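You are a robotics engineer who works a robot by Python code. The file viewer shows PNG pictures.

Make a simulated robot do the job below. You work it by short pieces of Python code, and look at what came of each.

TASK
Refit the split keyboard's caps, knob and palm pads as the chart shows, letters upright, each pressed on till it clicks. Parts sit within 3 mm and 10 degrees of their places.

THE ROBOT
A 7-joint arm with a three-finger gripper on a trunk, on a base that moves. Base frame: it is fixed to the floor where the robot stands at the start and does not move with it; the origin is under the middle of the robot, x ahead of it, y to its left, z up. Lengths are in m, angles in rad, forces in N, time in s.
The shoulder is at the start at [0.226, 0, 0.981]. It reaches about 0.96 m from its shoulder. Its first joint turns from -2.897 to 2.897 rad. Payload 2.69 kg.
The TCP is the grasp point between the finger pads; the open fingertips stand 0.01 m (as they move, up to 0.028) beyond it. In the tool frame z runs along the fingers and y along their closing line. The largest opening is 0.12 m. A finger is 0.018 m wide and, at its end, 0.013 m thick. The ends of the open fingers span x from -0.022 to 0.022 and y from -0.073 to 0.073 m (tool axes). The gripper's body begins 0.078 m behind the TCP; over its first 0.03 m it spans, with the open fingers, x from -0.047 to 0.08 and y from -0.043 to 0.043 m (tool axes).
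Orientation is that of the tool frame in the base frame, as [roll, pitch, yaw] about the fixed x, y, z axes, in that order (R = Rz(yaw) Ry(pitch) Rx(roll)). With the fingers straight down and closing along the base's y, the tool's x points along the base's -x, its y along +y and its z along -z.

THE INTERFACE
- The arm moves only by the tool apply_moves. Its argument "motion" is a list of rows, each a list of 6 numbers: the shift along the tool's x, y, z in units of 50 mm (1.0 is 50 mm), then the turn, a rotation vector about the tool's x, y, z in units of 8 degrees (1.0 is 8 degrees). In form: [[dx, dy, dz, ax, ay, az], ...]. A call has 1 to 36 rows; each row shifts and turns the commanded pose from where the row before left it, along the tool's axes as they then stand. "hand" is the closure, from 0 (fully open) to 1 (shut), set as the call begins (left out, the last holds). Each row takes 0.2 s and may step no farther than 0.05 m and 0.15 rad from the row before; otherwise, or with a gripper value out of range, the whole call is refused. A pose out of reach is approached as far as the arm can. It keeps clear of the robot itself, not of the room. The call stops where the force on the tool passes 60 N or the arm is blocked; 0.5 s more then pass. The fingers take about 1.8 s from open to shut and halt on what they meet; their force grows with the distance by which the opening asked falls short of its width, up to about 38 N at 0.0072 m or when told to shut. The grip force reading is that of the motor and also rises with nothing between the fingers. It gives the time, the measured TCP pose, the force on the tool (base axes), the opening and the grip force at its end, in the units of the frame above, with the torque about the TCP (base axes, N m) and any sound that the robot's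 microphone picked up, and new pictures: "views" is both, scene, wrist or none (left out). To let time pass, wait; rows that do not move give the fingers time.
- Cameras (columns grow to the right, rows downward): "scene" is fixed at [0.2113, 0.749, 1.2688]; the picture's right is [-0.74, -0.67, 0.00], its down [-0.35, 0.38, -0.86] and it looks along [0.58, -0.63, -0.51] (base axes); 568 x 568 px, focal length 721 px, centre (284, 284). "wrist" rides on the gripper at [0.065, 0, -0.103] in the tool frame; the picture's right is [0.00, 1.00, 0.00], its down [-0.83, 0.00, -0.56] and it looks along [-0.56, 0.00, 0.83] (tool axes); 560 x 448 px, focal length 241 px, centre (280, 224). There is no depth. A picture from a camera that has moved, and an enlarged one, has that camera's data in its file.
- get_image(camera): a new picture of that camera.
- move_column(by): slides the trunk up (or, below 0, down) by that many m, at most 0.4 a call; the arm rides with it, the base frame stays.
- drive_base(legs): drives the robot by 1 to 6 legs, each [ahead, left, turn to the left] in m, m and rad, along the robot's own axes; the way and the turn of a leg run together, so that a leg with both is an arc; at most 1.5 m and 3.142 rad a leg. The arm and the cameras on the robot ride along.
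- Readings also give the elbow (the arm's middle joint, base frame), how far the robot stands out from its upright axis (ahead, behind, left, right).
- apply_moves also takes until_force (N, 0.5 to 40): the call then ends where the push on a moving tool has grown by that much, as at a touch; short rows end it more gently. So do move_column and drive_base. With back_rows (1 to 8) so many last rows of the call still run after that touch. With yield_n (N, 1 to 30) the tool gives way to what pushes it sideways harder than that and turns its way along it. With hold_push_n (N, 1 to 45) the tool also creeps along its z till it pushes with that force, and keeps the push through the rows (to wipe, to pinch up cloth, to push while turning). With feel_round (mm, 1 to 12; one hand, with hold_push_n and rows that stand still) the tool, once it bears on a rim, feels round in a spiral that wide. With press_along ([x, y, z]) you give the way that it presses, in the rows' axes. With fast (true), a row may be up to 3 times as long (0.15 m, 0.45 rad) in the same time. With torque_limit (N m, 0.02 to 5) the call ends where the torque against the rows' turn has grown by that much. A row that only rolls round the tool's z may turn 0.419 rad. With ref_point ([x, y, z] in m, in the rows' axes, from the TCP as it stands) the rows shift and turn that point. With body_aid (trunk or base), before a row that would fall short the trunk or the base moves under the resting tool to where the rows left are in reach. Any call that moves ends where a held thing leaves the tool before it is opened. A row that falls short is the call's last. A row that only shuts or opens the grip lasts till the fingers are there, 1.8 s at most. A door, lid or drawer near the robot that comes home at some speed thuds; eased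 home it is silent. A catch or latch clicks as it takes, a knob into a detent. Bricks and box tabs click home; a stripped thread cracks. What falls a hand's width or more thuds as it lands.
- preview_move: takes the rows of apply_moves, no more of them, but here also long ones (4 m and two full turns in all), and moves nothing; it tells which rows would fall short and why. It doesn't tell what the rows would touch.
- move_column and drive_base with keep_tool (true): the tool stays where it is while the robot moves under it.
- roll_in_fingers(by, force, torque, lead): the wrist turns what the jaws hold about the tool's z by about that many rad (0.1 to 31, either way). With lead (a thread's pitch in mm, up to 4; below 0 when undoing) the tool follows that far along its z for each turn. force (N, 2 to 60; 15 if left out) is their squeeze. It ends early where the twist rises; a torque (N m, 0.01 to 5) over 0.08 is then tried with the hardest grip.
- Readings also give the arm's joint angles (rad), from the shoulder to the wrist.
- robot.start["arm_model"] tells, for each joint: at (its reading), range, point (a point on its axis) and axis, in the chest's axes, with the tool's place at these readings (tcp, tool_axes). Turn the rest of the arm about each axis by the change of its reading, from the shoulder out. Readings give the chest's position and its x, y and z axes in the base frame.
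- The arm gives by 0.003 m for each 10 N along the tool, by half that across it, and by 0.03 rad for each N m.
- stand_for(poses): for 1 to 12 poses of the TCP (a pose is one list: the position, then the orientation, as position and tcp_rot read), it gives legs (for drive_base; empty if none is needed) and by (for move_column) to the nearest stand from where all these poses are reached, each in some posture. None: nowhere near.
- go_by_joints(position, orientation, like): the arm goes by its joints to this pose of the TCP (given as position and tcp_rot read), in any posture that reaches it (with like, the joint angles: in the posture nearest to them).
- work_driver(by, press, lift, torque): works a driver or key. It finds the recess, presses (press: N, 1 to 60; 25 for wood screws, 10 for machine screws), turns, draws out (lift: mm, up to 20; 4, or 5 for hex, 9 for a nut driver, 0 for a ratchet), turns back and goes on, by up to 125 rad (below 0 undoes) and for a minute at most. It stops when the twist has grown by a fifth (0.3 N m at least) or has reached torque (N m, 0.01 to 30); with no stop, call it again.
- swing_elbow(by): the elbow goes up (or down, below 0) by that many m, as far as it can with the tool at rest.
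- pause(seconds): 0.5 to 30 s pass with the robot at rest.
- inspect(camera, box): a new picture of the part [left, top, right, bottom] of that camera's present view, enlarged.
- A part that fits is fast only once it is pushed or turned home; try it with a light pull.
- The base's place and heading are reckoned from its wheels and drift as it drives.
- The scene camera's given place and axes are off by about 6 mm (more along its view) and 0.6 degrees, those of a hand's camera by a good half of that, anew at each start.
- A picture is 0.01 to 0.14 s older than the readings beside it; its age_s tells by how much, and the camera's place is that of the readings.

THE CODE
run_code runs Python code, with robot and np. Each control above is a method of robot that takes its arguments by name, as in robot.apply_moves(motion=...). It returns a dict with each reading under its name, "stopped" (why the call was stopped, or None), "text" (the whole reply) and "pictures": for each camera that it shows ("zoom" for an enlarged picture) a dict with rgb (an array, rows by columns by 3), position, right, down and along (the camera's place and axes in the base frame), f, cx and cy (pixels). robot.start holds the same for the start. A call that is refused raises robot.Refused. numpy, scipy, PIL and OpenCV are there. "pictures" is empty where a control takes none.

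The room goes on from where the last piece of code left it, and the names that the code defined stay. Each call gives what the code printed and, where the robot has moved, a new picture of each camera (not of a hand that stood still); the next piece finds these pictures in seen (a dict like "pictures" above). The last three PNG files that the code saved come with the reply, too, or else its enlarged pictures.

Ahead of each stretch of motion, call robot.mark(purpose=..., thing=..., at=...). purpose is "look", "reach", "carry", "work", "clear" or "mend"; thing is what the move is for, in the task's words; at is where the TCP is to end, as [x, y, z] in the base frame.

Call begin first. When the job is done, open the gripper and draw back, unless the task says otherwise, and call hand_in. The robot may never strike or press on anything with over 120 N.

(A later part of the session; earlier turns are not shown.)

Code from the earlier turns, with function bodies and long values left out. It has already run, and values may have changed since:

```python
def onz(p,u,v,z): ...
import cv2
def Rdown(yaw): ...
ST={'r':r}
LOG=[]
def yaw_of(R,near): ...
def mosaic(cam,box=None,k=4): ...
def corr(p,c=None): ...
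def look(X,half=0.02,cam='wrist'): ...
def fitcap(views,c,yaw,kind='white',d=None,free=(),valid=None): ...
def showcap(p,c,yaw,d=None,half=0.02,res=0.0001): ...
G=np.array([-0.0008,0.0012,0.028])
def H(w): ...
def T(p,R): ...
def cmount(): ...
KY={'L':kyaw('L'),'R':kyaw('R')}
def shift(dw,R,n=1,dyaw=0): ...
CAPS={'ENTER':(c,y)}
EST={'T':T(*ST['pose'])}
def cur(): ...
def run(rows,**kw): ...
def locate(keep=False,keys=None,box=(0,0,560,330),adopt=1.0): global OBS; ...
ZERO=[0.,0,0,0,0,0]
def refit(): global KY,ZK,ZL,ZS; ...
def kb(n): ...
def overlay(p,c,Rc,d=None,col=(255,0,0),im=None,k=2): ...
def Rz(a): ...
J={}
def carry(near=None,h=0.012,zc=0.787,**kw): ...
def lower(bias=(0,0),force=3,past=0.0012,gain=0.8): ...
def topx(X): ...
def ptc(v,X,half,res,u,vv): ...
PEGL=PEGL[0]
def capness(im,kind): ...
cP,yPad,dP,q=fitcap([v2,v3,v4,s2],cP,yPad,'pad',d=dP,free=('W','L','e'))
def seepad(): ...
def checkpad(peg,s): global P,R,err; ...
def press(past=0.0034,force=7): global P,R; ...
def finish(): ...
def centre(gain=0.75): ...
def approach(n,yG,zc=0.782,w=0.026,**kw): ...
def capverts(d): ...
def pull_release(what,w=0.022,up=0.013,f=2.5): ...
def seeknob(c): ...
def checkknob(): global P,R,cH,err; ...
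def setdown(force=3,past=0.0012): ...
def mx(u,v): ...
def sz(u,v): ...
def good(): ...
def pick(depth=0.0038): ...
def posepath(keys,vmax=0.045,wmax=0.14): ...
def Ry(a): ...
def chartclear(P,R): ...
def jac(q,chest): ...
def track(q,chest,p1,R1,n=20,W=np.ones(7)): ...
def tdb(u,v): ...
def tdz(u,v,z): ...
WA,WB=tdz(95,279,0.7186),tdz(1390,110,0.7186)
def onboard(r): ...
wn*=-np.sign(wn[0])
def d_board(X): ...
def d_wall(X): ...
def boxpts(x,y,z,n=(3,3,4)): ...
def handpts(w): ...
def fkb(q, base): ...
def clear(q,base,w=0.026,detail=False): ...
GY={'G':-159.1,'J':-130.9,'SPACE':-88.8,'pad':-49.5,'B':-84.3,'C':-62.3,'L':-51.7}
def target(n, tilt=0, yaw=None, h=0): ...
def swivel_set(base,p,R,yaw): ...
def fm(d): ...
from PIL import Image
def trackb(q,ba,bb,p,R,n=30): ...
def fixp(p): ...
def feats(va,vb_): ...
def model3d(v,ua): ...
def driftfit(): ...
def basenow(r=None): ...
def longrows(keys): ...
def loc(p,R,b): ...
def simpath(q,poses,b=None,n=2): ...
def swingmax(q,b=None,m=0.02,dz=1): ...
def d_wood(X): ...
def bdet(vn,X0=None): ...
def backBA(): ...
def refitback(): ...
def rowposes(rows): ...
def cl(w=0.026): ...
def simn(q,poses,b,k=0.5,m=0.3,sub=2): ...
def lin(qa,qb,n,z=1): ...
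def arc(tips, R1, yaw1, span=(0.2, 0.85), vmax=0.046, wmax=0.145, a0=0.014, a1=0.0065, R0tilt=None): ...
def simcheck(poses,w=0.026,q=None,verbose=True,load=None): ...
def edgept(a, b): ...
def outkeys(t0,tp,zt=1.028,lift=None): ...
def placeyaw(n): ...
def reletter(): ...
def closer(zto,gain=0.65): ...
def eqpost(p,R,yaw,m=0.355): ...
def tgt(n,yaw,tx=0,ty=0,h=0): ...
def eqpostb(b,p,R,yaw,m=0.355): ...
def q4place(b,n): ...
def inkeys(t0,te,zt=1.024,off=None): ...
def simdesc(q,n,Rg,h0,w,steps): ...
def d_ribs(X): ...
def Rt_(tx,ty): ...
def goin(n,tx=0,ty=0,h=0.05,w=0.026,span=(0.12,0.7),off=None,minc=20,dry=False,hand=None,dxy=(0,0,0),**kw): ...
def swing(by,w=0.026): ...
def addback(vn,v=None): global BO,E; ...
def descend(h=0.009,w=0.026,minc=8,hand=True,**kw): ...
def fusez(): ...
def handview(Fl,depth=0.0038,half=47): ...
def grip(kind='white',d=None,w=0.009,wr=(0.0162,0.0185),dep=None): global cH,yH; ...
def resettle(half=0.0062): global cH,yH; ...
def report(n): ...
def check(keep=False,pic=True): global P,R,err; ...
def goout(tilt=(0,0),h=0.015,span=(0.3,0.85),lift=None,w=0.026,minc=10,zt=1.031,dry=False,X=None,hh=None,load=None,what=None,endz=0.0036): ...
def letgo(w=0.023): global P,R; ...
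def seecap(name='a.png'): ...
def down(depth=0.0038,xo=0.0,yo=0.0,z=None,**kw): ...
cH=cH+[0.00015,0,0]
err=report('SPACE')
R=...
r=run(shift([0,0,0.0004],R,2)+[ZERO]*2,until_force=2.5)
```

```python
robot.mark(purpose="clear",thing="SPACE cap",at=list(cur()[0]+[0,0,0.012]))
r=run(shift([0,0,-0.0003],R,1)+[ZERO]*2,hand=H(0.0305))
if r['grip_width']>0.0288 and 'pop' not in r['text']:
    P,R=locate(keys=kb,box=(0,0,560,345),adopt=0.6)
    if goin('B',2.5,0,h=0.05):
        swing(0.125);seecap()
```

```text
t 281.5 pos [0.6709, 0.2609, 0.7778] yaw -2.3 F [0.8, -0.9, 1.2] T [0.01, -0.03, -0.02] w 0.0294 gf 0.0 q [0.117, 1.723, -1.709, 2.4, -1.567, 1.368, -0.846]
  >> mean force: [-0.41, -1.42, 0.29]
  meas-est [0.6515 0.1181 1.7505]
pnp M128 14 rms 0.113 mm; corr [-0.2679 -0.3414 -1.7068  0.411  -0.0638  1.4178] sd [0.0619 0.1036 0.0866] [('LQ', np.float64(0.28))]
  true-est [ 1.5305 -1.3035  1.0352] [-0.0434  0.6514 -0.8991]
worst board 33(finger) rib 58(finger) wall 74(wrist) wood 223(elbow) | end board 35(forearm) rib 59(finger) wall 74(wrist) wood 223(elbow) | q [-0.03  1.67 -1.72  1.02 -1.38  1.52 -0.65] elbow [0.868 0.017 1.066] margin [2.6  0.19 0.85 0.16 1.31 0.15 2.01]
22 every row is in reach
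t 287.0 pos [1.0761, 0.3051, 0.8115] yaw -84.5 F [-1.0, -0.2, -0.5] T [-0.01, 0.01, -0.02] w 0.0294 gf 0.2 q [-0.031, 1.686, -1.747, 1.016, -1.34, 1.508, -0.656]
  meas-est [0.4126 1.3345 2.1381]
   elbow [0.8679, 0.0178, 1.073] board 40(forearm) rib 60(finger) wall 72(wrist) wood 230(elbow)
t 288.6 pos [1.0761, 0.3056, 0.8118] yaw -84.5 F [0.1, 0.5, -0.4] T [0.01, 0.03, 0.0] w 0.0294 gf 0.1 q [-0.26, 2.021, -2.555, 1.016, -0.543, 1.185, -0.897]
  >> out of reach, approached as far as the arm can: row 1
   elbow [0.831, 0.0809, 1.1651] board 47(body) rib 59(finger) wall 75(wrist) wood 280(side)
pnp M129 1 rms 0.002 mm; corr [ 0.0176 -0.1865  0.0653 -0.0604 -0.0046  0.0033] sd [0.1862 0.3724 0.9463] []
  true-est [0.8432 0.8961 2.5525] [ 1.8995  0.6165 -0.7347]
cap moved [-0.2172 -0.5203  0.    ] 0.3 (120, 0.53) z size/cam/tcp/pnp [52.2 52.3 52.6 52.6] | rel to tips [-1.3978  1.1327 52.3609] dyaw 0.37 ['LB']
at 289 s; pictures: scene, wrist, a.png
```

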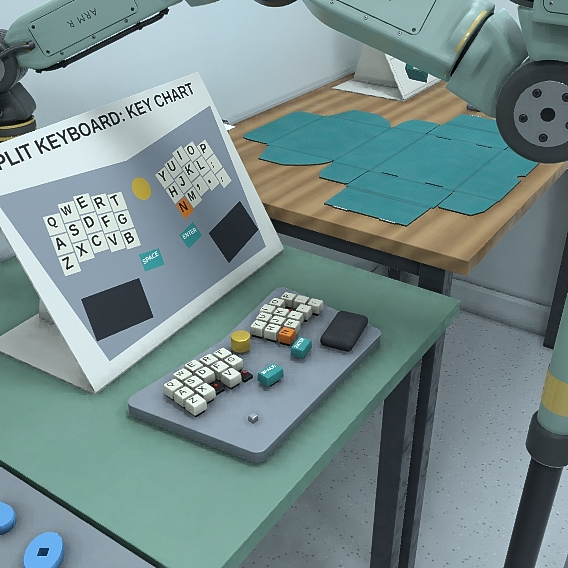

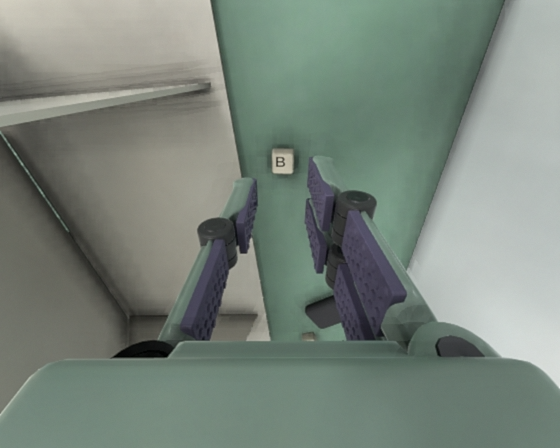

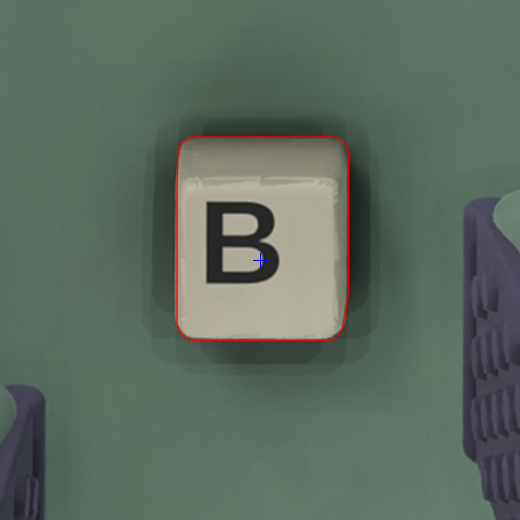

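```python
def adopt_off(g=0.7):
    # take the hand's place from the part just seen
    R_=ST['pose'][1];Pn=J['c']-R_@(G+J['off']);EST['T']=T(cur()[0]+g*(Pn-cur()[0]),R_)
CAPS['B']=(J['c'],J['y']);adopt_off(0.8)
descend(0.006,0.026,hand=False) and seecap()
qs,wst=simcheck([(J['c']-[0,0,0.0041]-J['RG']@G,J['RG'])]*4)
if not J['moved'] and wst['board'][0]>9:
    CAPS['B']=(J['c'],J['y']);down(0.0038);cl()
```

```text
worst board 20(forearm) rib 52(body) wall 75(wrist) wood 273(elbow) | end board 20(forearm) rib 52(body) wall 75(wrist) wood 273(elbow) | q [-0.13  1.84 -2.22  1.02 -0.94  1.23 -0.75] elbow [0.857 0.047 1.11 ] margin [2.64 0.17 0.09 0.98 1.92 0.77 2.14]
t 290.0 pos [1.0738, 0.3036, 0.7666] yaw -84.5 F [0.4, 0.6, 1.2] T [0.01, 0.03, -0.01] w 0.0294 gf 0.1 q [-0.195, 1.908, -2.396, 1.025, -0.754, 1.171, -0.808]
  meas-est [-1.4571 -0.0812  1.1212]
   elbow [0.8488, 0.0668, 1.1297] board 25(forearm) rib 51(body) wall 77(wrist) wood 275(side)
pnp M130 1 rms 0.005 mm; corr [ 0.3768  0.2553 -0.1141  0.0351 -0.0544 -0.007 ] sd [0.1212 0.4294 0.9149] []
  true-est [-0.3621 -1.0006  0.9935] [-4.3832 -1.9817 -1.4201]
cap moved [-0.0876  0.012   0.    ] 0.1 (120, 0.75) z size/cam/tcp/pnp [6.7 7.  7.4 7. ] | rel to tips [1.1223 0.6199 7.0111] dyaw 0.48 ['LB']
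worst board 12(forearm) rib 49(body) wall 75(wrist) wood 267(elbow) | end board 12(forearm) rib 49(body) wall 75(wrist) wood 267(elbow) | q [-0.13  1.82 -2.22  1.01 -0.95  1.22 -0.75] elbow [0.858 0.048 1.104] margin [2.68 0.28 0.21 0.98 1.92 0.78 2.21]
t 290.9 pos [1.0733, 0.3054, 0.7539] yaw -84.5 F [-0.5, 0.1, -0.3] T [0.0, 0.02, -0.03] w 0.0294 gf 0.1 q [-0.168, 1.854, -2.309, 1.012, -0.857, 1.192, -0.771]
  meas-est [-1.4806  0.7126 -0.7349]
pnp M131 1 rms 0.004 mm; corr [ 0.2297  0.2818 -0.143   0.0253 -0.023  -0.0045] sd [0.1089 0.4695 0.8962] []
  true-est [-0.0945 -0.2319 -0.8714] [-3.4508 -2.6721 -1.3894]
cap moved [-0.0214 -0.0008  0.    ] 0.1 (120, 0.51) z size/cam/tcp/pnp [-5.5 -5.7 -5.3 -5.7] | rel to tips [-0.7299 -0.3449 -5.4882] dyaw 0.56 ['LB']
   elbow [0.8543, 0.0583, 1.1142] board 15(forearm) rib 49(body) wall 76(wrist) wood 276(side)
at 291 s; pictures: scene, wrist, a.png
```

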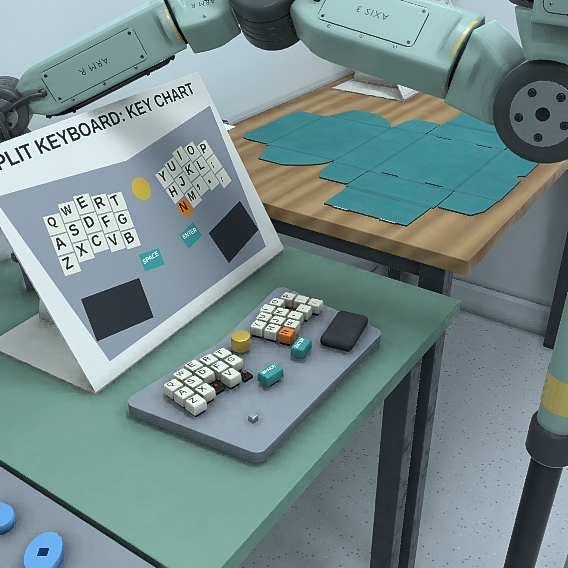

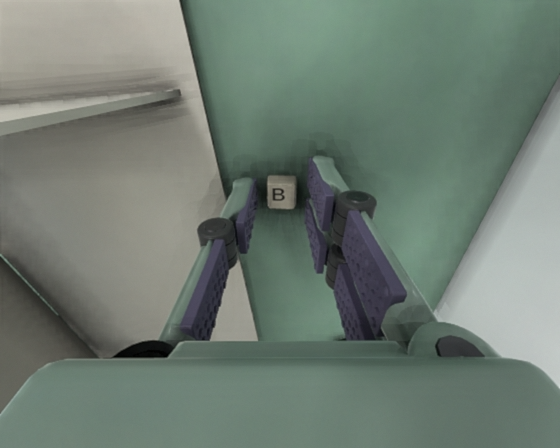

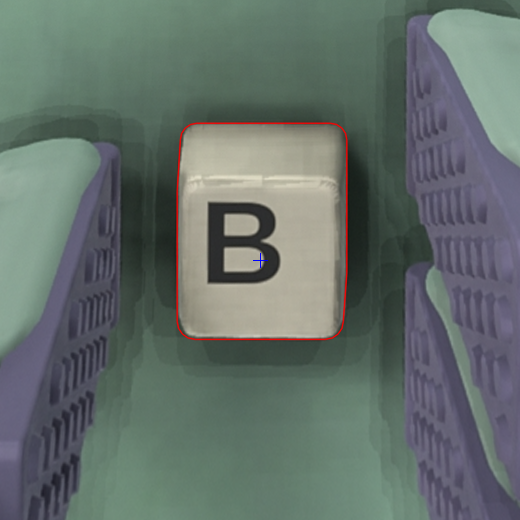

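```python
run([[-0.0003/0.05,0,-0.001/0.05,0,0,0]]);seecap()
if abs(J['off'][0])<0.0014 and 0.0035<-J['off'][2]<0.005:print(grip())
```

```text
t 291.5 pos [1.0751, 0.3043, 0.7549] yaw -84.5 F [0.4, 0.5, -0.3] T [0.0, -0.04, 0.02] w 0.0294 gf 0.0 q [-0.155, 1.834, -2.272, 1.011, -0.897, 1.204, -0.761]
  meas-est [-0.6094  0.4585 -1.0839]
pnp M132 1 rms 0.009 mm; corr [ 0.5946 -0.67    0.324  -0.0583 -0.0496  0.0054] sd [0.1095 0.4738 0.9225] []
  true-est [ 0.2854 -0.8862 -1.1033] [-3.5045 -3.5035 -1.3051]
cap moved [0.0056 0.0076 0.    ] 0.3 (120, 0.98) z size/cam/tcp/pnp [-5.6 -5.4 -4.3 -4.9] | rel to tips [ 0.4841 -0.6685 -5.1295] dyaw 0.74 ['LB']
at 292 s; pictures: scene, wrist, a.png
```

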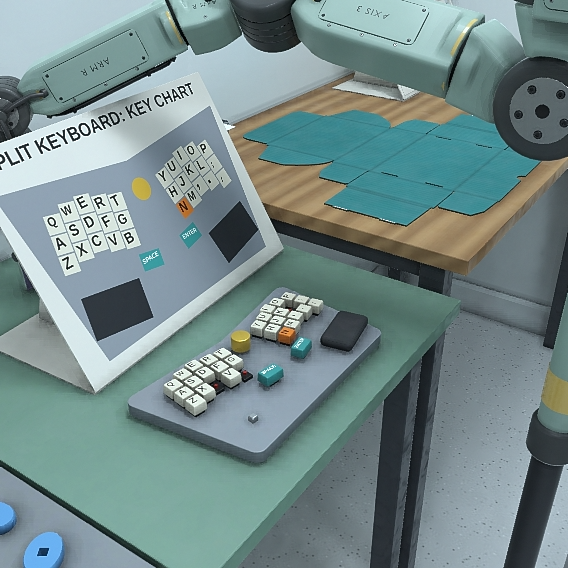

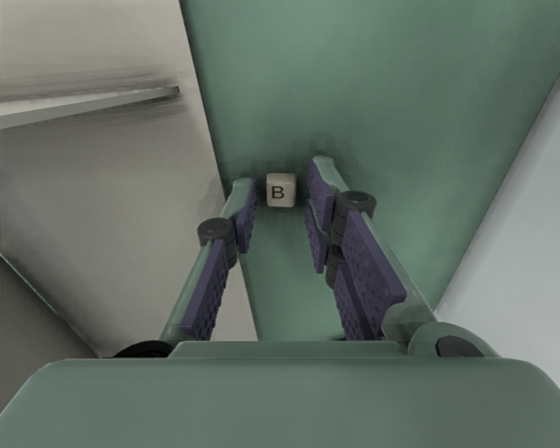

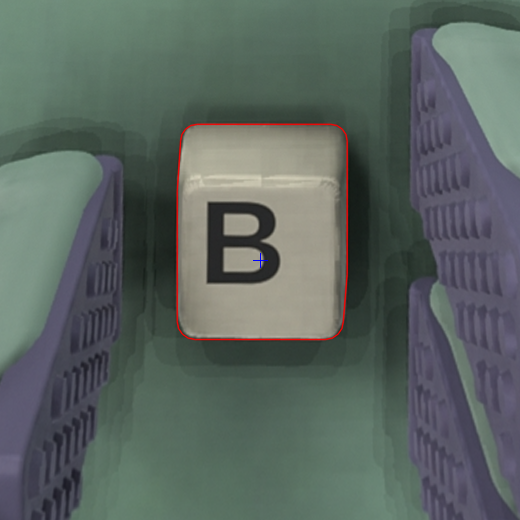

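```python
if grip(dep=0.0049):
    if goout((0.8,0),h=0.015,lift=(0.006,0,0),span=(0.3,0.88)):
        resettle();check()
```

```text
t 292.5 pos [1.075, 0.3045, 0.7548] yaw -84.5 F [0.0, 0.6, -0.6] T [0.0, -0.02, 0.01] w 0.0176 gf 29.8 q [-0.155, 1.834, -2.272, 1.011, -0.897, 1.204, -0.761]
  >> mean force: [0.03, 0.16, 0.09]
  meas-est [-0.6988  0.6519 -1.1795]
   elbow [0.8534, 0.0543, 1.1066] board 13(forearm) rib 48(body) wall 76(wrist) wood 274(elbow)
in hand [-0.1246  0.0592 -4.9001] yaw -179.83 (120, 0.73)
worst board 18(forearm) rib 50(body) wall 70(wrist) wood 252(elbow) load 36(load) | end board 132(finger) rib 135(finger) wall 321(elbow) wood 252(elbow) | q [ 0.14  1.75 -1.67  2.33 -1.51  1.36  2.2 ] elbow [ 0.865 -0.042  1.1  ] margin [ 2.61 -0.03  0.31  0.24  1.35  0.3   0.8 ]
24 -182.66536386998482 every row is in reach
t 297.7 pos [0.6994, 0.2751, 0.7954] yaw -182.5 F [0.3, -0.3, -0.1] T [0.0, 0.01, 0.02] w 0.0176 gf 29.9 q [0.133, 1.799, -1.696, 2.327, -1.494, 1.312, 2.201]
  meas-est [-0.2063  0.7182 -1.1128]
settled in the fingers by [ 0.1067 -0.0223  0.0005] mm -0.72 deg; match 0.936
pnp M133 23 rms 0.132 mm; corr [-0.797  -0.1063 -0.2631 -0.7309  0.4675  0.1509] sd [0.0636 0.0541 0.0663] [('K_K', np.float64(0.28)), ('K_G', np.float64(0.3))]
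  true-est [-0.4732  0.0029 -1.3104] [-1.9572  0.949   2.3865]
bottom-stem mm [-0.3732 -0.2837 13.6937] above home 17.31 cap tilt [-0.1  1.6] yaw err -0.58 ['LE', 'LQ', 'LR', 'LT', 'LU', 'LW', 'LY', 'stC', 'stL', 'K_,', 'K_.', 'K_I', 'K_H', 'K_M', 'K_K', 'K_X', 'K_Z', 'K_A', 'K_F', 'K_S', 'K_D', 'K_J', 'K_G']
at 298 s; pictures: scene, wrist, a.png, b.png
```

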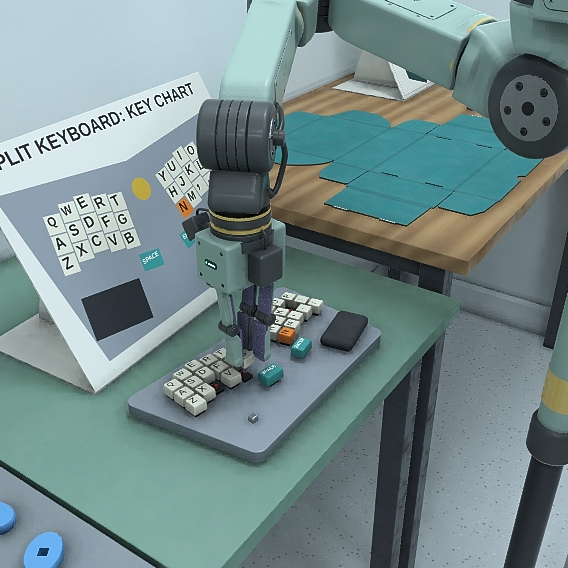

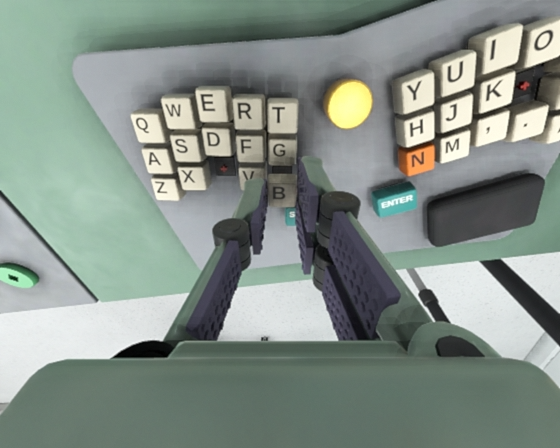

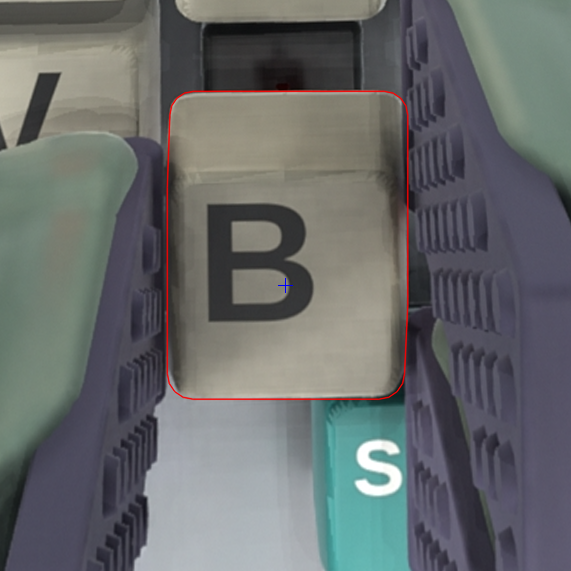

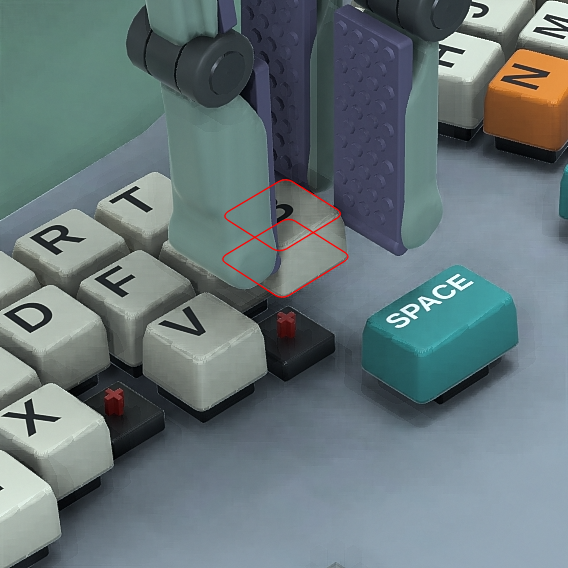

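```python
def finish(hmax=0.0057):
    hh=(P+R@cH)[2]-ZK
    if 'snap' in ST['r']['text']:print('snapped in the grip');return 'held'
    if np.linalg.norm(err[:2])>0.0010 or hh>hmax:print('not released');return False
    e=letgo()
    if e is None or e>0.0008:print('check the cap');return False
    return press()
if setdown():print(finish())
```

```text
t 299.9 pos [0.6985, 0.2747, 0.7842] yaw -182.6 F [0.5, 0.2, -0.4] T [0.0, -0.02, 0.01] w 0.0176 gf 29.9 q [0.127, 1.787, -1.728, 2.327, -1.524, 1.299, 2.208]
  >> stopped in row 8: the force on the tool changed by as much as was asked; the commanded pose now lies on the row's line, as far along as the tool got
  meas-est [0. 0. 0.]
pnp M134 23 rms 0.131 mm; corr [-1.1494  0.5491  0.3413  0.8371 -0.2744  2.3632] sd [0.0471 0.0461 0.0622] [('K_K', np.float64(0.29)), ('K_G', np.float64(0.3))]
  true-est [ 0.0786 -0.4464  0.0381] [-0.293   0.3326  0.3768]
bottom-stem mm [-0.2406 -0.8108  2.3608] above home 5.98 cap tilt [-0.1  1.7] yaw err -0.56 ['LE', 'LQ', 'LR', 'LT', 'LU', 'LW', 'LY', 'stC', 'stL', 'K_,', 'K_.', 'K_I', 'K_H', 'K_M', 'K_K', 'K_X', 'K_Z', 'K_A', 'K_F', 'K_S', 'K_D', 'K_J', 'K_G']
not released
False
at 300 s; pictures: scene, wrist, b.png
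```

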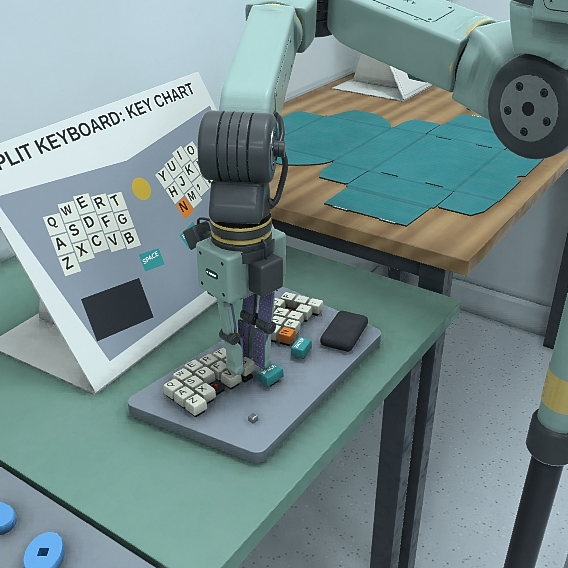

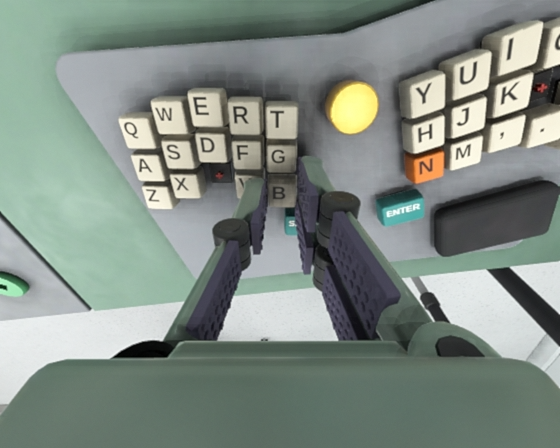

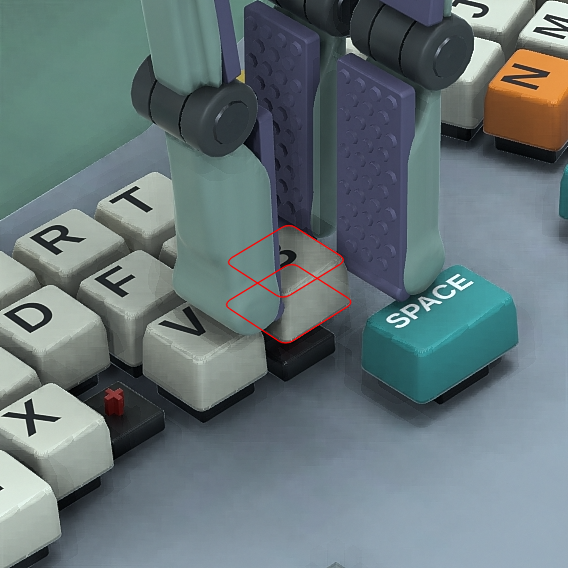

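```python
run(shift([-err[0]*0.8,-err[1]*0.8,0],R,1)+shift([0,0,-0.0007],R,1));check()
if np.linalg.norm(err[:2])<0.0007:print(finish(0.0061))
```

```text
t 301.0 pos [0.699, 0.2757, 0.7826] yaw -182.7 F [0.0, 0.2, 0.9] T [0.0, 0.03, 0.0] w 0.0176 gf 29.7 q [0.124, 1.785, -1.731, 2.323, -1.527, 1.299, 2.204]
  meas-est [-0.1487  1.4166 -0.52  ]
pnp M135 22 rms 0.139 mm; corr [-0.4034 -0.7251 -0.0012  0.1176 -0.5729  3.4559] sd [0.0474 0.0475 0.0635] [('K_K', np.float64(0.28)), ('K_Z', np.float64(0.25)), ('K_G', np.float64(0.34))]
  true-est [ 0.2984  0.3149 -0.4065] [-0.7509  0.2583  0.464 ]
bottom-stem mm [0.2419 0.1281 1.2545] above home 4.87 cap tilt [-0.1  1.7] yaw err -0.53 ['LE', 'LQ', 'LR', 'LT', 'LU', 'LW', 'LY', 'stC', 'stL', 'K_,', 'K_I', 'K_H', 'K_M', 'K_K', 'K_X', 'K_Z', 'K_A', 'K_F', 'K_S', 'K_D', 'K_J', 'K_G']
t 302.1 pos [0.6995, 0.2767, 0.7887] yaw -182.6 F [0.7, -0.9, -0.6] T [-0.03, 0.0, -0.02] w 0.022 gf 0.0 q [0.122, 1.791, -1.719, 2.323, -1.515, 1.302, 2.206]
  meas-est [-0.5823  1.113   0.8185]
pnp M136 23 rms 0.141 mm; corr [-0.4032  1.1275 -0.682   0.1281  0.3805  1.3563] sd [0.0517 0.0481 0.0652] [('K_K', np.float64(0.29)), ('K_G', np.float64(0.32))]
  true-est [-0.7702  0.8751 -0.3908] [ 0.446  -0.3703 -0.2154]
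tips over seated tops mm 4.109322119318581
letter off its place (if 1 mm proud) mm [ 0.0466 -0.1888  0.    ]
t 304.3 pos [0.7016, 0.2764, 0.7811] yaw -182.7 F [-1.1, 0.0, -0.2] T [-0.01, -0.01, 0.01] w 0.0042 gf 0.0 q [0.126, 1.785, -1.733, 2.321, -1.527, 1.297, 2.203]
  >> heard: snap
  >> stopped in row 5: the force on the tool changed by as much as was asked; the commanded pose now lies on the row's line, as far along as the tool got
  meas-est [0. 0. 0.]
pnp M137 21 rms 0.119 mm; corr [ 0.4249 -0.185   0.3705 -0.3532 -0.2246  2.6669] sd [0.0466 0.0474 0.0621] [('K_K', np.float64(0.28))]
  true-est [ 0.1091 -1.456   0.7847] [ 0.3567 -0.9146 -0.271 ]
tips vs seated tops mm -0.554857522565122
True
at 304 s; pictures: scene, wrist, b.png, a.png
```

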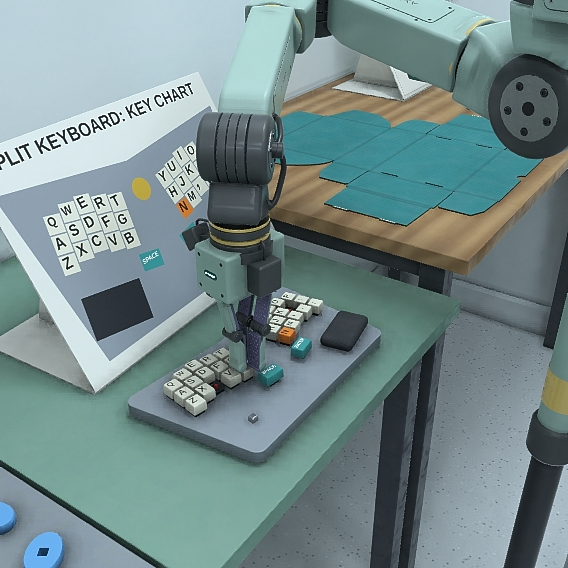

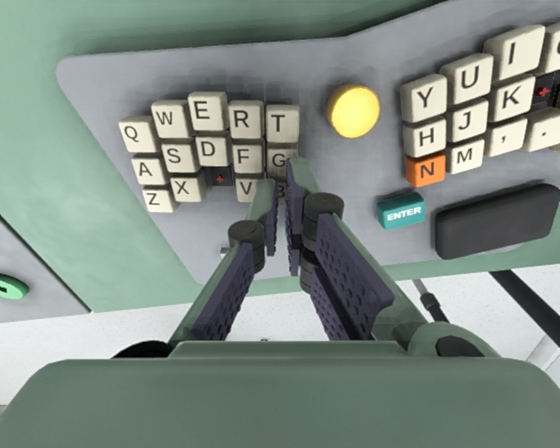

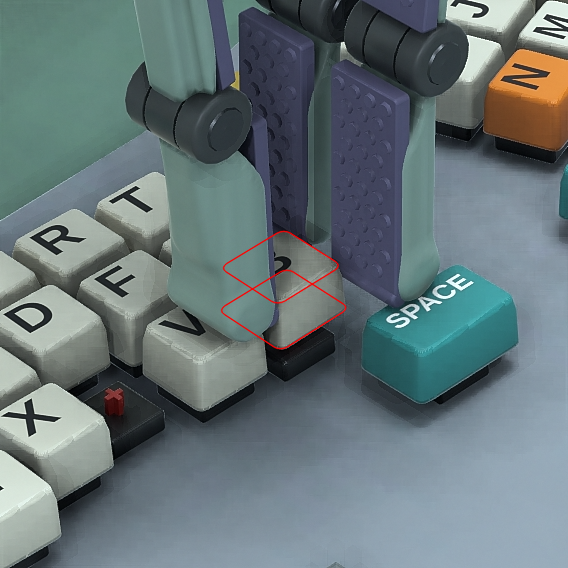

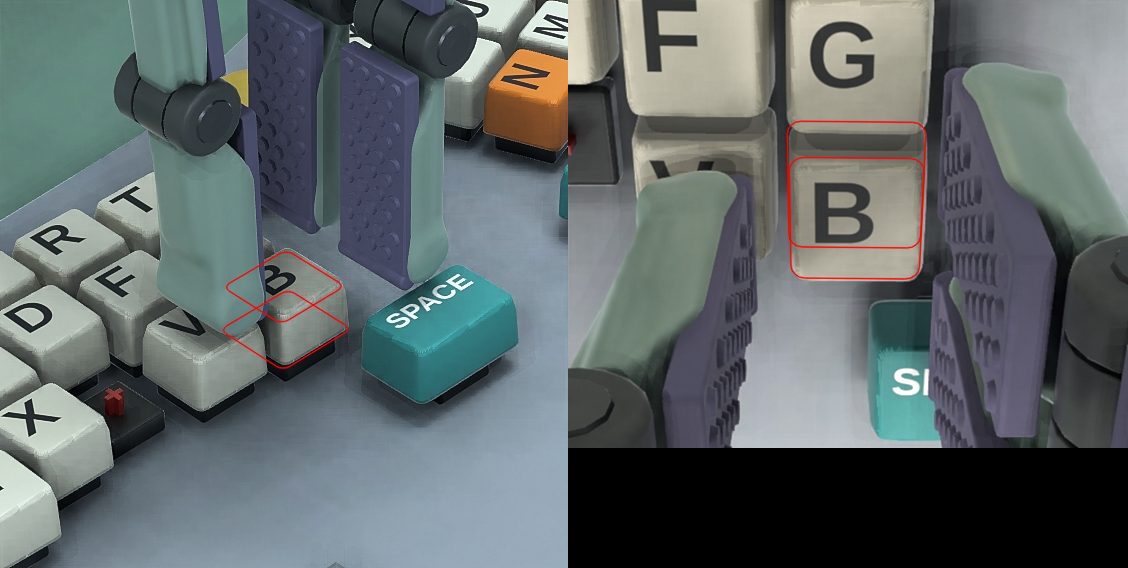

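```python
print(GY['pad'],np.degrees(CAPS['pad'][1]))
if goin('pad',-1.0,0,h=0.05,w=0.026,span=(0.1,0.75),dxy=(-0.002,0,0)):
    swing(0.10);seecap()
    for w in (0.08,):
        qs,wst=simcheck([(J['c']+[0,0,h]-J['RG']@G,J['RG']) for h in (0.03,0.015,0.006,0.006,0,-0.007,-0.0124,-0.0124,-0.0124)],w)
```

```text
-50.03319790920554 129.96680209079446
worst board 31(finger) rib 74(forearm) wall 22(body) wood 94(body) | end board 33(forearm) rib 74(forearm) wall 22(body) wood 94(body) | q [ 0.26  1.63 -1.65  1.02 -1.48  1.52 -1.53] elbow [ 0.864 -0.088  1.057] margin [2.44 0.24 0.85 0.24 1.35 0.15 0.8 ]
28 every row is in reach
t 310.2 pos [1.1578, 0.1283, 0.8116] yaw -50.5 F [-0.1, -0.6, 0.0] T [-0.02, -0.01, 0.03] w 0.0042 gf 0.1 q [0.278, 1.571, -1.543, 1.035, -1.587, 1.576, -1.518]
  meas-est [-1.4924 -1.2068  0.2431]
   elbow [0.8651, -0.0919, 1.0384] board 24(forearm) rib 70(forearm) wall 24(body) wood 92(body)
t 311.7 pos [1.1561, 0.1285, 0.8118] yaw -50.5 F [0.2, -0.2, 0.0] T [0.01, -0.01, -0.03] w 0.0042 gf 0.0 q [0.171, 1.913, -2.201, 1.037, -0.925, 1.239, -1.627]
   elbow [0.8549, -0.061, 1.1384] board 67(forearm) rib 86(finger) wall 24(body) wood 94(body)
pnp M138 1 rms 0.011 mm; corr [ 1.1231 -0.4246  0.3969 -0.2482 -0.2861  0.3198] sd [0.2509 0.5917 0.8713] []
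  true-est [-0.3221 -2.028   0.4637] [ 3.5852 -2.7959 -8.8227]
cap moved [-0.4523 -1.5172  0.    ] 0.3 (96, 0.94) z size/cam/tcp/pnp [49.8 49.9 50.3 50.5] | rel to tips [-0.729   0.5278 50.1135] dyaw 0.79 ['LC']
worst board 16(forearm) rib 48(finger) wall 7(finger) wood 84(side) | end board 16(forearm) rib 48(finger) wall 7(finger) wood 84(side) | q [ 0.16  1.8  -2.2   1.   -1.01  1.18 -1.63] elbow [ 0.865 -0.056  1.098] margin [2.69 0.27 0.36 0.97 1.86 0.78 1.37]
at 312 s; pictures: scene, wrist, a.png
```

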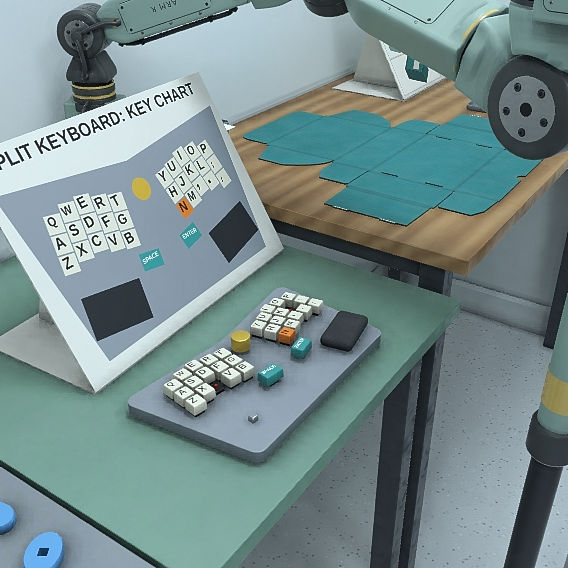

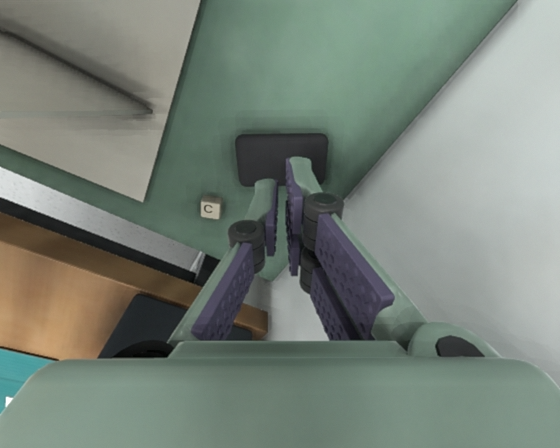

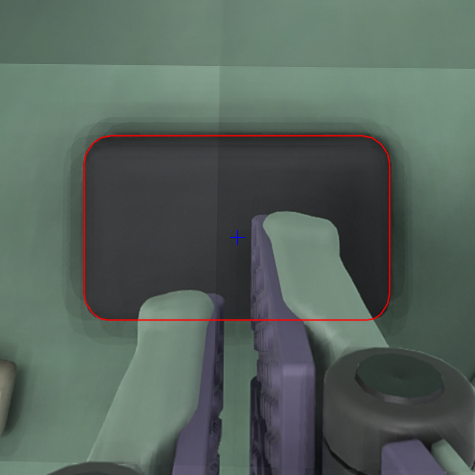

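```python
v=ST['view'];g=cv2.GaussianBlur(v['rgb'].astype(float),(0,0),1.5)
pts_=[]
for row in range(40,740,100):
    s=g[row,:,1]-0.5*(g[row,:,0]+g[row,:,2]);u0=int(4*(519-(row/4)*0.86));seg=s[u0-60:u0+60];i=np.argmax(seg<0.4*seg[:20].mean())
    pts_.append(onz(v,u0-60+i,row+0.5,0.7186))
print((np.array(pts_)-WA)@wn*1000)
CAPS['pad']=(J['c'],J['y']);adopt_off(0.8);J['yG']=J['y']-J['rel'];J['yG']+=2*np.pi*np.round((ST['yaw']-J['yG'])/(2*np.pi));J['RG']=Rdown(J['yG'])@Rt_(-1,0);print(np.degrees(J['yG']))
if np.abs((np.array(pts_)-WA)@wn).max()<0.003:
    c=CAPS['pad'][0]-J['RG'][:,1]*0.0007
    rows,poses=arc([c+[0,0,0.002]],J['RG'],J['yG'],span=(0,1),a0=0.008,a1=0.004);qs,wst=simcheck(poses,0.08)
    run(rows+[ZERO],hand=H(0.0795));cl(0.08);seecap()
```

```text
[0.7768 0.7801 0.7837 0.6331 0.7921 0.7969 0.8023]
-49.7466300005457
worst board 26(forearm) rib 51(finger) wall 8(finger) wood 84(side) | end board 26(forearm) rib 51(finger) wall 8(finger) wood 84(side) | q [ 0.17  1.81 -2.18  1.01 -1.01  1.2  -1.63] elbow [ 0.863 -0.059  1.105] margin [2.69 0.26 0.37 0.98 1.85 0.77 1.38]
t 313.2 pos [1.1571, 0.1284, 0.7649] yaw -49.6 F [0.0, -0.1, -0.2] T [0.06, -0.01, 0.02] w 0.0782 gf 0.2 q [0.173, 1.806, -2.162, 1.012, -1.026, 1.216, -1.621]
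  meas-est [-1.9103  1.7085  1.2026]
   elbow [0.8619, -0.0606, 1.1061] board 26(forearm) rib 50(finger) wall 9(finger) wood 84(side)
pnp M139 1 rms 0.008 mm; corr [ 0.6405 -0.2233  0.5422 -0.2182 -0.1365  0.1963] sd [0.4025 0.7009 0.7119] []
  true-est [-0.2897  1.1764  1.8147] [-1.8851  3.6207  2.2037]
cap moved [-0.1961  0.0112  0.    ] -0.2 (100, 1.29) z size/cam/tcp/pnp [2.2 3.1 3.4 3.8] | rel to tips [-0.6711  0.0717  3.1644] dyaw -0.29 ['LL']
at 313 s; pictures: scene, wrist, a.png
```

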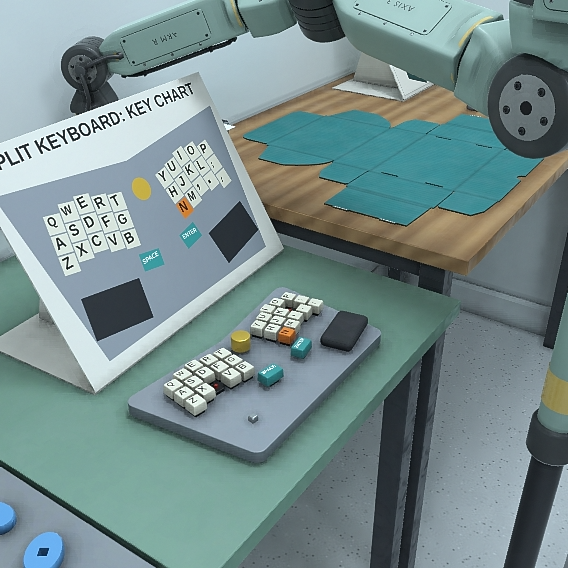

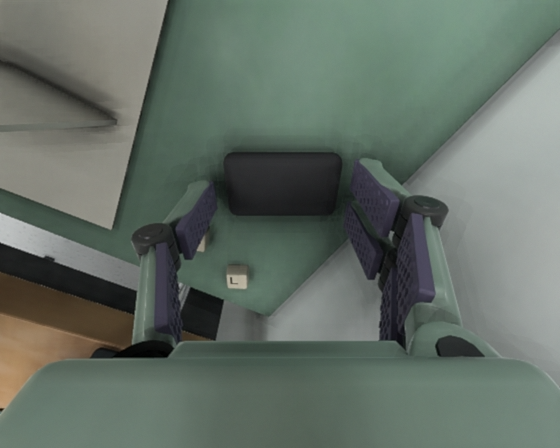

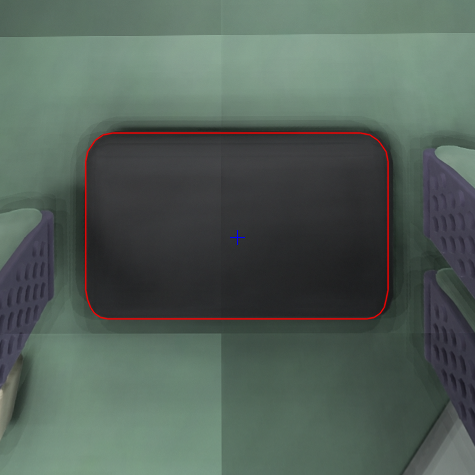

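```python
CAPS['pad']=(J['c'],J['y'])
down(0.0113,until_force=5);cl(0.08)
```

```text
t 314.4 pos [1.1575, 0.1285, 0.7501] yaw -49.6 F [1.1, 0.0, -0.6] T [-0.03, 0.01, -0.03] w 0.0782 gf 0.2 q [0.169, 1.784, -2.169, 1.002, -1.037, 1.201, -1.625]
  meas-est [-1.4631  1.58    1.4189]
pnp M140 1 rms 0.006 mm; corr [-0.4828 -0.4635  0.2348 -0.1201  0.017  -0.209 ] sd [0.4077 0.7227 0.6671] []
  true-est [-0.3107  0.3464  2.2786] [-1.1851  2.8702  2.1479]
cap moved [-0.0137  0.0327  0.    ] 0.1 (100, 1.44) z size/cam/tcp/pnp [-11.6 -10.6 -11.4 -10.2] | rel to tips [  0.7349   0.4853 -11.0931] dyaw -0.23 ['LL']
   elbow [0.8649, -0.0562, 1.0954] board 16(forearm) rib 48(finger) wall 8(finger) wood 83(side)
at 314 s; pictures: scene, wrist, a.png
```

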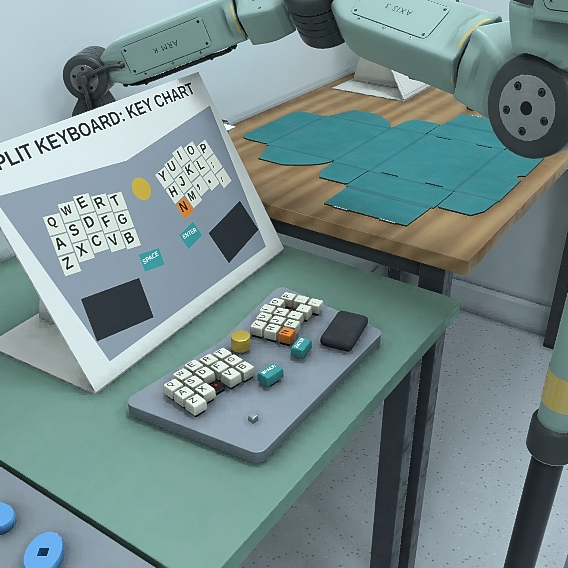

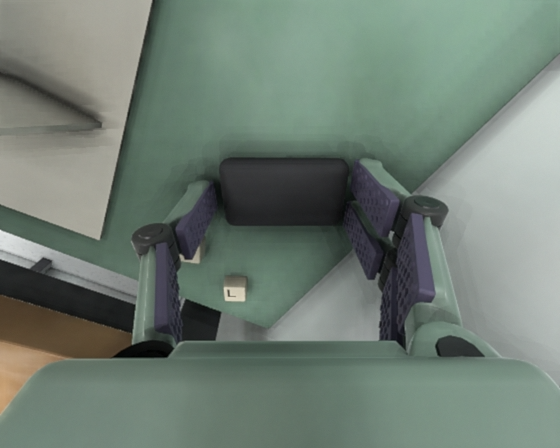

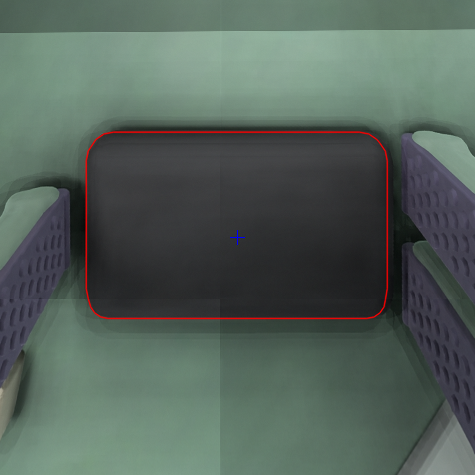

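```python
run([[0.0003/0.05,0,0.001/0.05,0,0,0]]);seecap()
dep=-J['off'][2];R0=ST['pose'][1];Fl=Rz(-yaw_of(R0,ST['yaw']))@R0
def padview(Fl):
    v=mosaic('wrist',[200,130,370,250]);t_,R_=cmount();v['position']=Fl@t_;v['right'],v['down'],v['along']=(Fl@R_).T;return v
if 0.011<dep<0.0142:
    r=run([ZERO],hand=H(0.062));cl(0.08)
    v=padview(Fl);c,y,dd,q=fitcap([v],Fl@(G+[J['off'][0],0,-dep]),J['rel'],'pad',d=dP);c,y,dd,q=fitcap([v],c,y,'pad',d=dP)
    cH=Fl.T@c;yH=y;J.update(Fl=Fl,dep=dep,ref=(v,c,y),RH=Fl.T@Rz(y),d=dP);print('in hand',(cH-G)*1000,np.degrees(y),q)
    Image.fromarray(showcap(v,c,y,dP,0.05,0.00012)).save('a.png')
```

```text
t 314.9 pos [1.1587, 0.1282, 0.7495] yaw -49.6 F [-0.6, -0.1, -0.4] T [-0.02, 0.02, 0.0] w 0.0782 gf 0.0 q [0.169, 1.782, -2.169, 1.002, -1.038, 1.199, -1.625]
  meas-est [-1.3995  0.7674  1.2487]
pnp M141 1 rms 0.009 mm; corr [ 1.0149  0.1183  0.3809 -0.1225 -0.1057  0.3308] sd [0.413  0.7252 0.6651] []
  true-est [-0.0664 -0.1567  1.6846] [-0.9165  3.3665  3.3148]
cap moved [-0.3464  0.1502  0.    ] 0.2 (102, 1.41) z size/cam/tcp/pnp [-12.9 -12.3 -12.  -11.8] | rel to tips [  1.023    0.4663 -12.2142] dyaw -0.14 ['LL']
t 315.6 pos [1.159, 0.1282, 0.7495] yaw -49.7 F [0.1, 0.6, 1.6] T [0.08, -0.02, -0.01] w 0.07 gf 31.4 q [0.171, 1.782, -2.168, 1.002, -1.038, 1.199, -1.625]
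  >> mean force: [0.13, 0.09, 0.68]
  meas-est [-1.0291  0.8979  1.7932]
   elbow [0.8649, -0.0562, 1.0954] board 15(forearm) rib 47(finger) wall 8(finger) wood 82(side)
in hand [  1.2054   0.1869 -12.2113] -179.7622320696591 (93, 0.51)
at 316 s; pictures: scene, wrist, a.png
```

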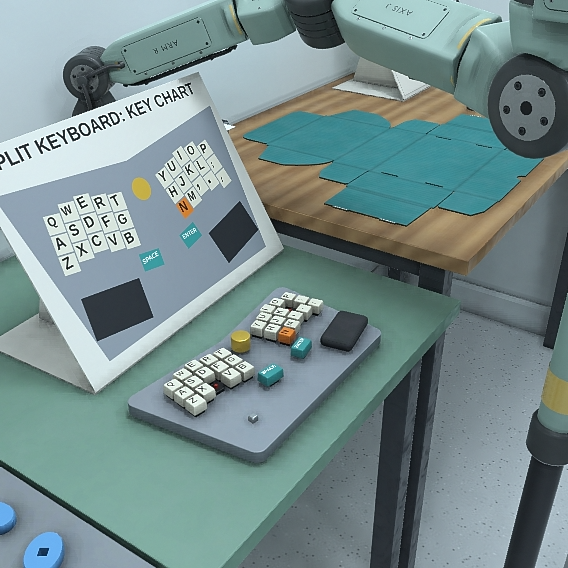

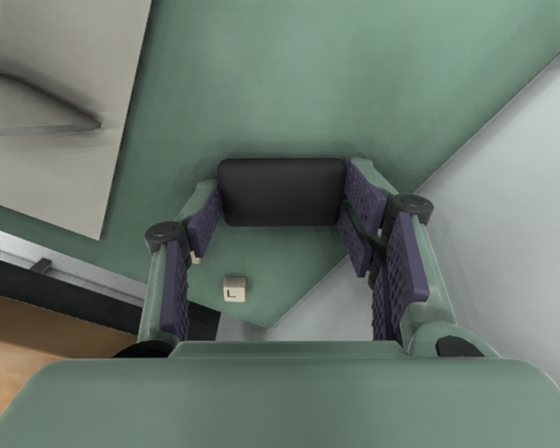

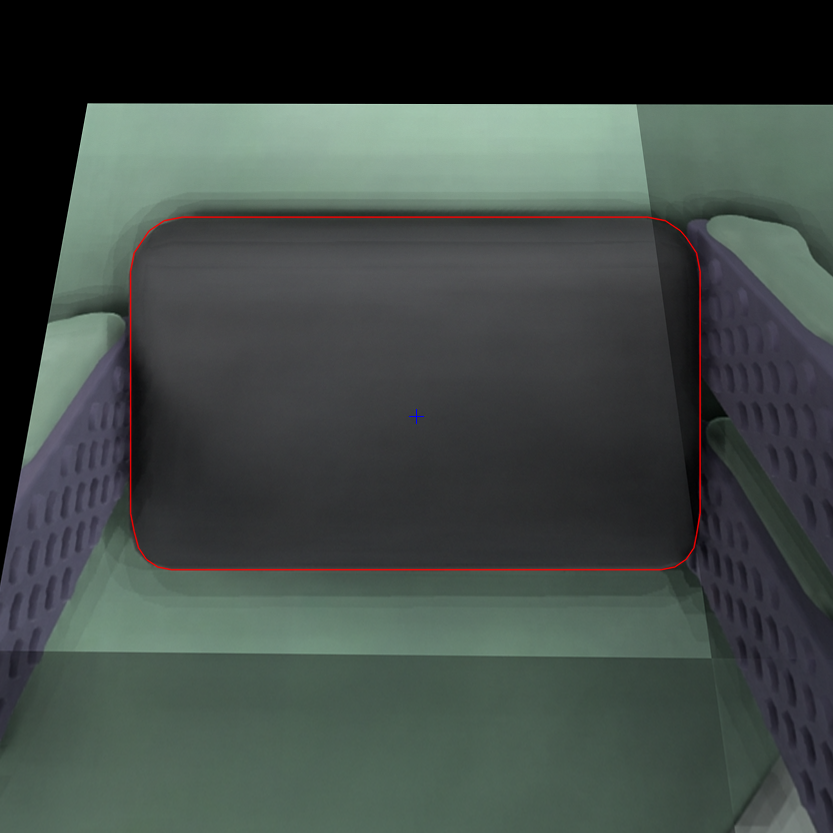

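```python
PADL=boxpts((-0.021,0.022),(-0.036,0.036),(-0.012,0.002),(3,4,2))
def checkpad():
    global P,R,err,cH,yH
    P,R=locate(keys=kb,box=(0,0,560,345),adopt=1.0)
    v=padview(J['Fl']);c,y,dd,q=fitcap([v],J['Fl']@cH,yH,'pad',d=dP);print('refit in hand',(J['Fl'].T@c-cH)*1000,np.degrees(y-yH),q)
    Image.fromarray(showcap(v,J['Fl']@cH,yH,dP,0.05,0.00016)).save('a.png')
    cW=P+R@cH;Rc=R@J['RH'];err=cW-Rc[:,2]*0.014-PEGL
    print('bottom-peg top mm',err*1000,'tilt',np.degrees(Rc[:2,2]),'yaw err',(np.degrees(np.arctan2(Rc[1,0],Rc[0,0])-KY['L'])+90)%180-90,len(ST['det']))
    zs=corr(look(PEGL,0.045,'scene'));Image.fromarray(overlay(zs,cW,Rc,dP,k=1)).save('b.png')
if goout((-1,0),h=0.008,w=0.08,lift=(-0.014,0,0),X=PEGL,hh=0.014,load=PADL,what='left palm pad',endz=0.0069,minc=7,zt=1.033,span=(0.3,0.85)):
    checkpad()
```

```text
worst board 19(forearm) rib 48(finger) wall 9(finger) wood 83(side) load 31(load) | end board 108(elbow) rib 108(elbow) wall 309(elbow) wood 192(elbow) | q [-0.11  1.54 -1.62  2.25 -1.61  1.56 -3.89] elbow [0.865 0.044 1.027] margin [ 2.48  0.09  0.4   0.31  1.24  0.15 -1.1 ]
Traceback (most recent call last):
  File "code176", line 11, in <module>
    if goout((-1,0),h=0.008,w=0.08,lift=(-0.014,0,0),X=PEGL,hh=0.014,load=PADL,what='left palm pad',endz=0.0069,minc=7,zt=1.033,span=(0.3,0.85)):
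       ~~~~~^^^^^^^^^^^^^^^^^^^^^^^^^^^^^^^^^^^^^^^^^^^^^^^^^^^^^^^^^^^^^^^^^^^^^^^^^^^^^^^^^^^^^^^^^^^^^^^^^^^^^^^^^^^^^^^^^^^^^^^^^^^^^^^^^^^^
  File "code149", line 5, in goout
    rows,poses=arc(outkeys(tip(),tp,zt=zt,lift=lift),RP,yP,span=span);qs,wst=simcheck(poses,w,load=CAPL if load is None else load);t=robot.preview_move(motion=rows)['text'];print(len(rows),np.degrees(yP),t)
                                                                                                                                     ~~~~~~~~~~~~~~~~~~^^^^^^^^^^^^^
Refused: the rows must be a list of 1 to 36 entries
at 316 s; pictures: none, as the robot has not moved
```

```python
yH=yH+np.pi;J['RH']=J['Fl'].T@Rz(yH)
if goout((-1,0),h=0.008,w=0.08,lift=(-0.014,0,0),X=PEGL,hh=0.014,load=PADL,what='left palm pad',endz=0.0069,minc=7,zt=1.033,span=(0.3,0.85)):
    checkpad()
```

```text
worst board 19(forearm) rib 48(finger) wall 9(finger) wood 83(side) load 31(load) | end board 135(elbow) rib 136(elbow) wall 311(elbow) wood 238(elbow) | q [-0.09  1.69 -1.69  2.28 -1.57  1.39 -0.75] elbow [0.864 0.038 1.077] margin [2.45 0.05 0.4  0.29 1.29 0.28 1.38]
25 -2.732176362756306 every row is in reach
t 321.3 pos [0.6397, 0.3204, 0.7856] yaw -2.7 F [0.1, -0.5, -0.3] T [-0.03, -0.01, -0.01] w 0.07 gf 30.2 q [-0.089, 1.754, -1.71, 2.288, -1.532, 1.33, -0.749]
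  meas-est [-2.8056 -0.8498  2.6183]
pnp M142 27 rms 0.122 mm; corr [-0.4402 -0.8052 -0.1618  1.235  -0.1915  0.6492] sd [0.1032 0.0685 0.1223] [('K_F', np.float64(0.28))]
  true-est [-2.3619 -3.0249  2.0539] [1.6593 3.3267 0.7518]
refit in hand [ 3.3478 -0.2562  0.0013] 5.607436055901176 (5, 0.06)
bottom-peg top mm [-2.4415 -2.9321 10.0601] tilt [ 0.0974 -0.2718] yaw err 0.041611260225309366 27
at 321 s; pictures: scene, wrist, a.png, b.png
```

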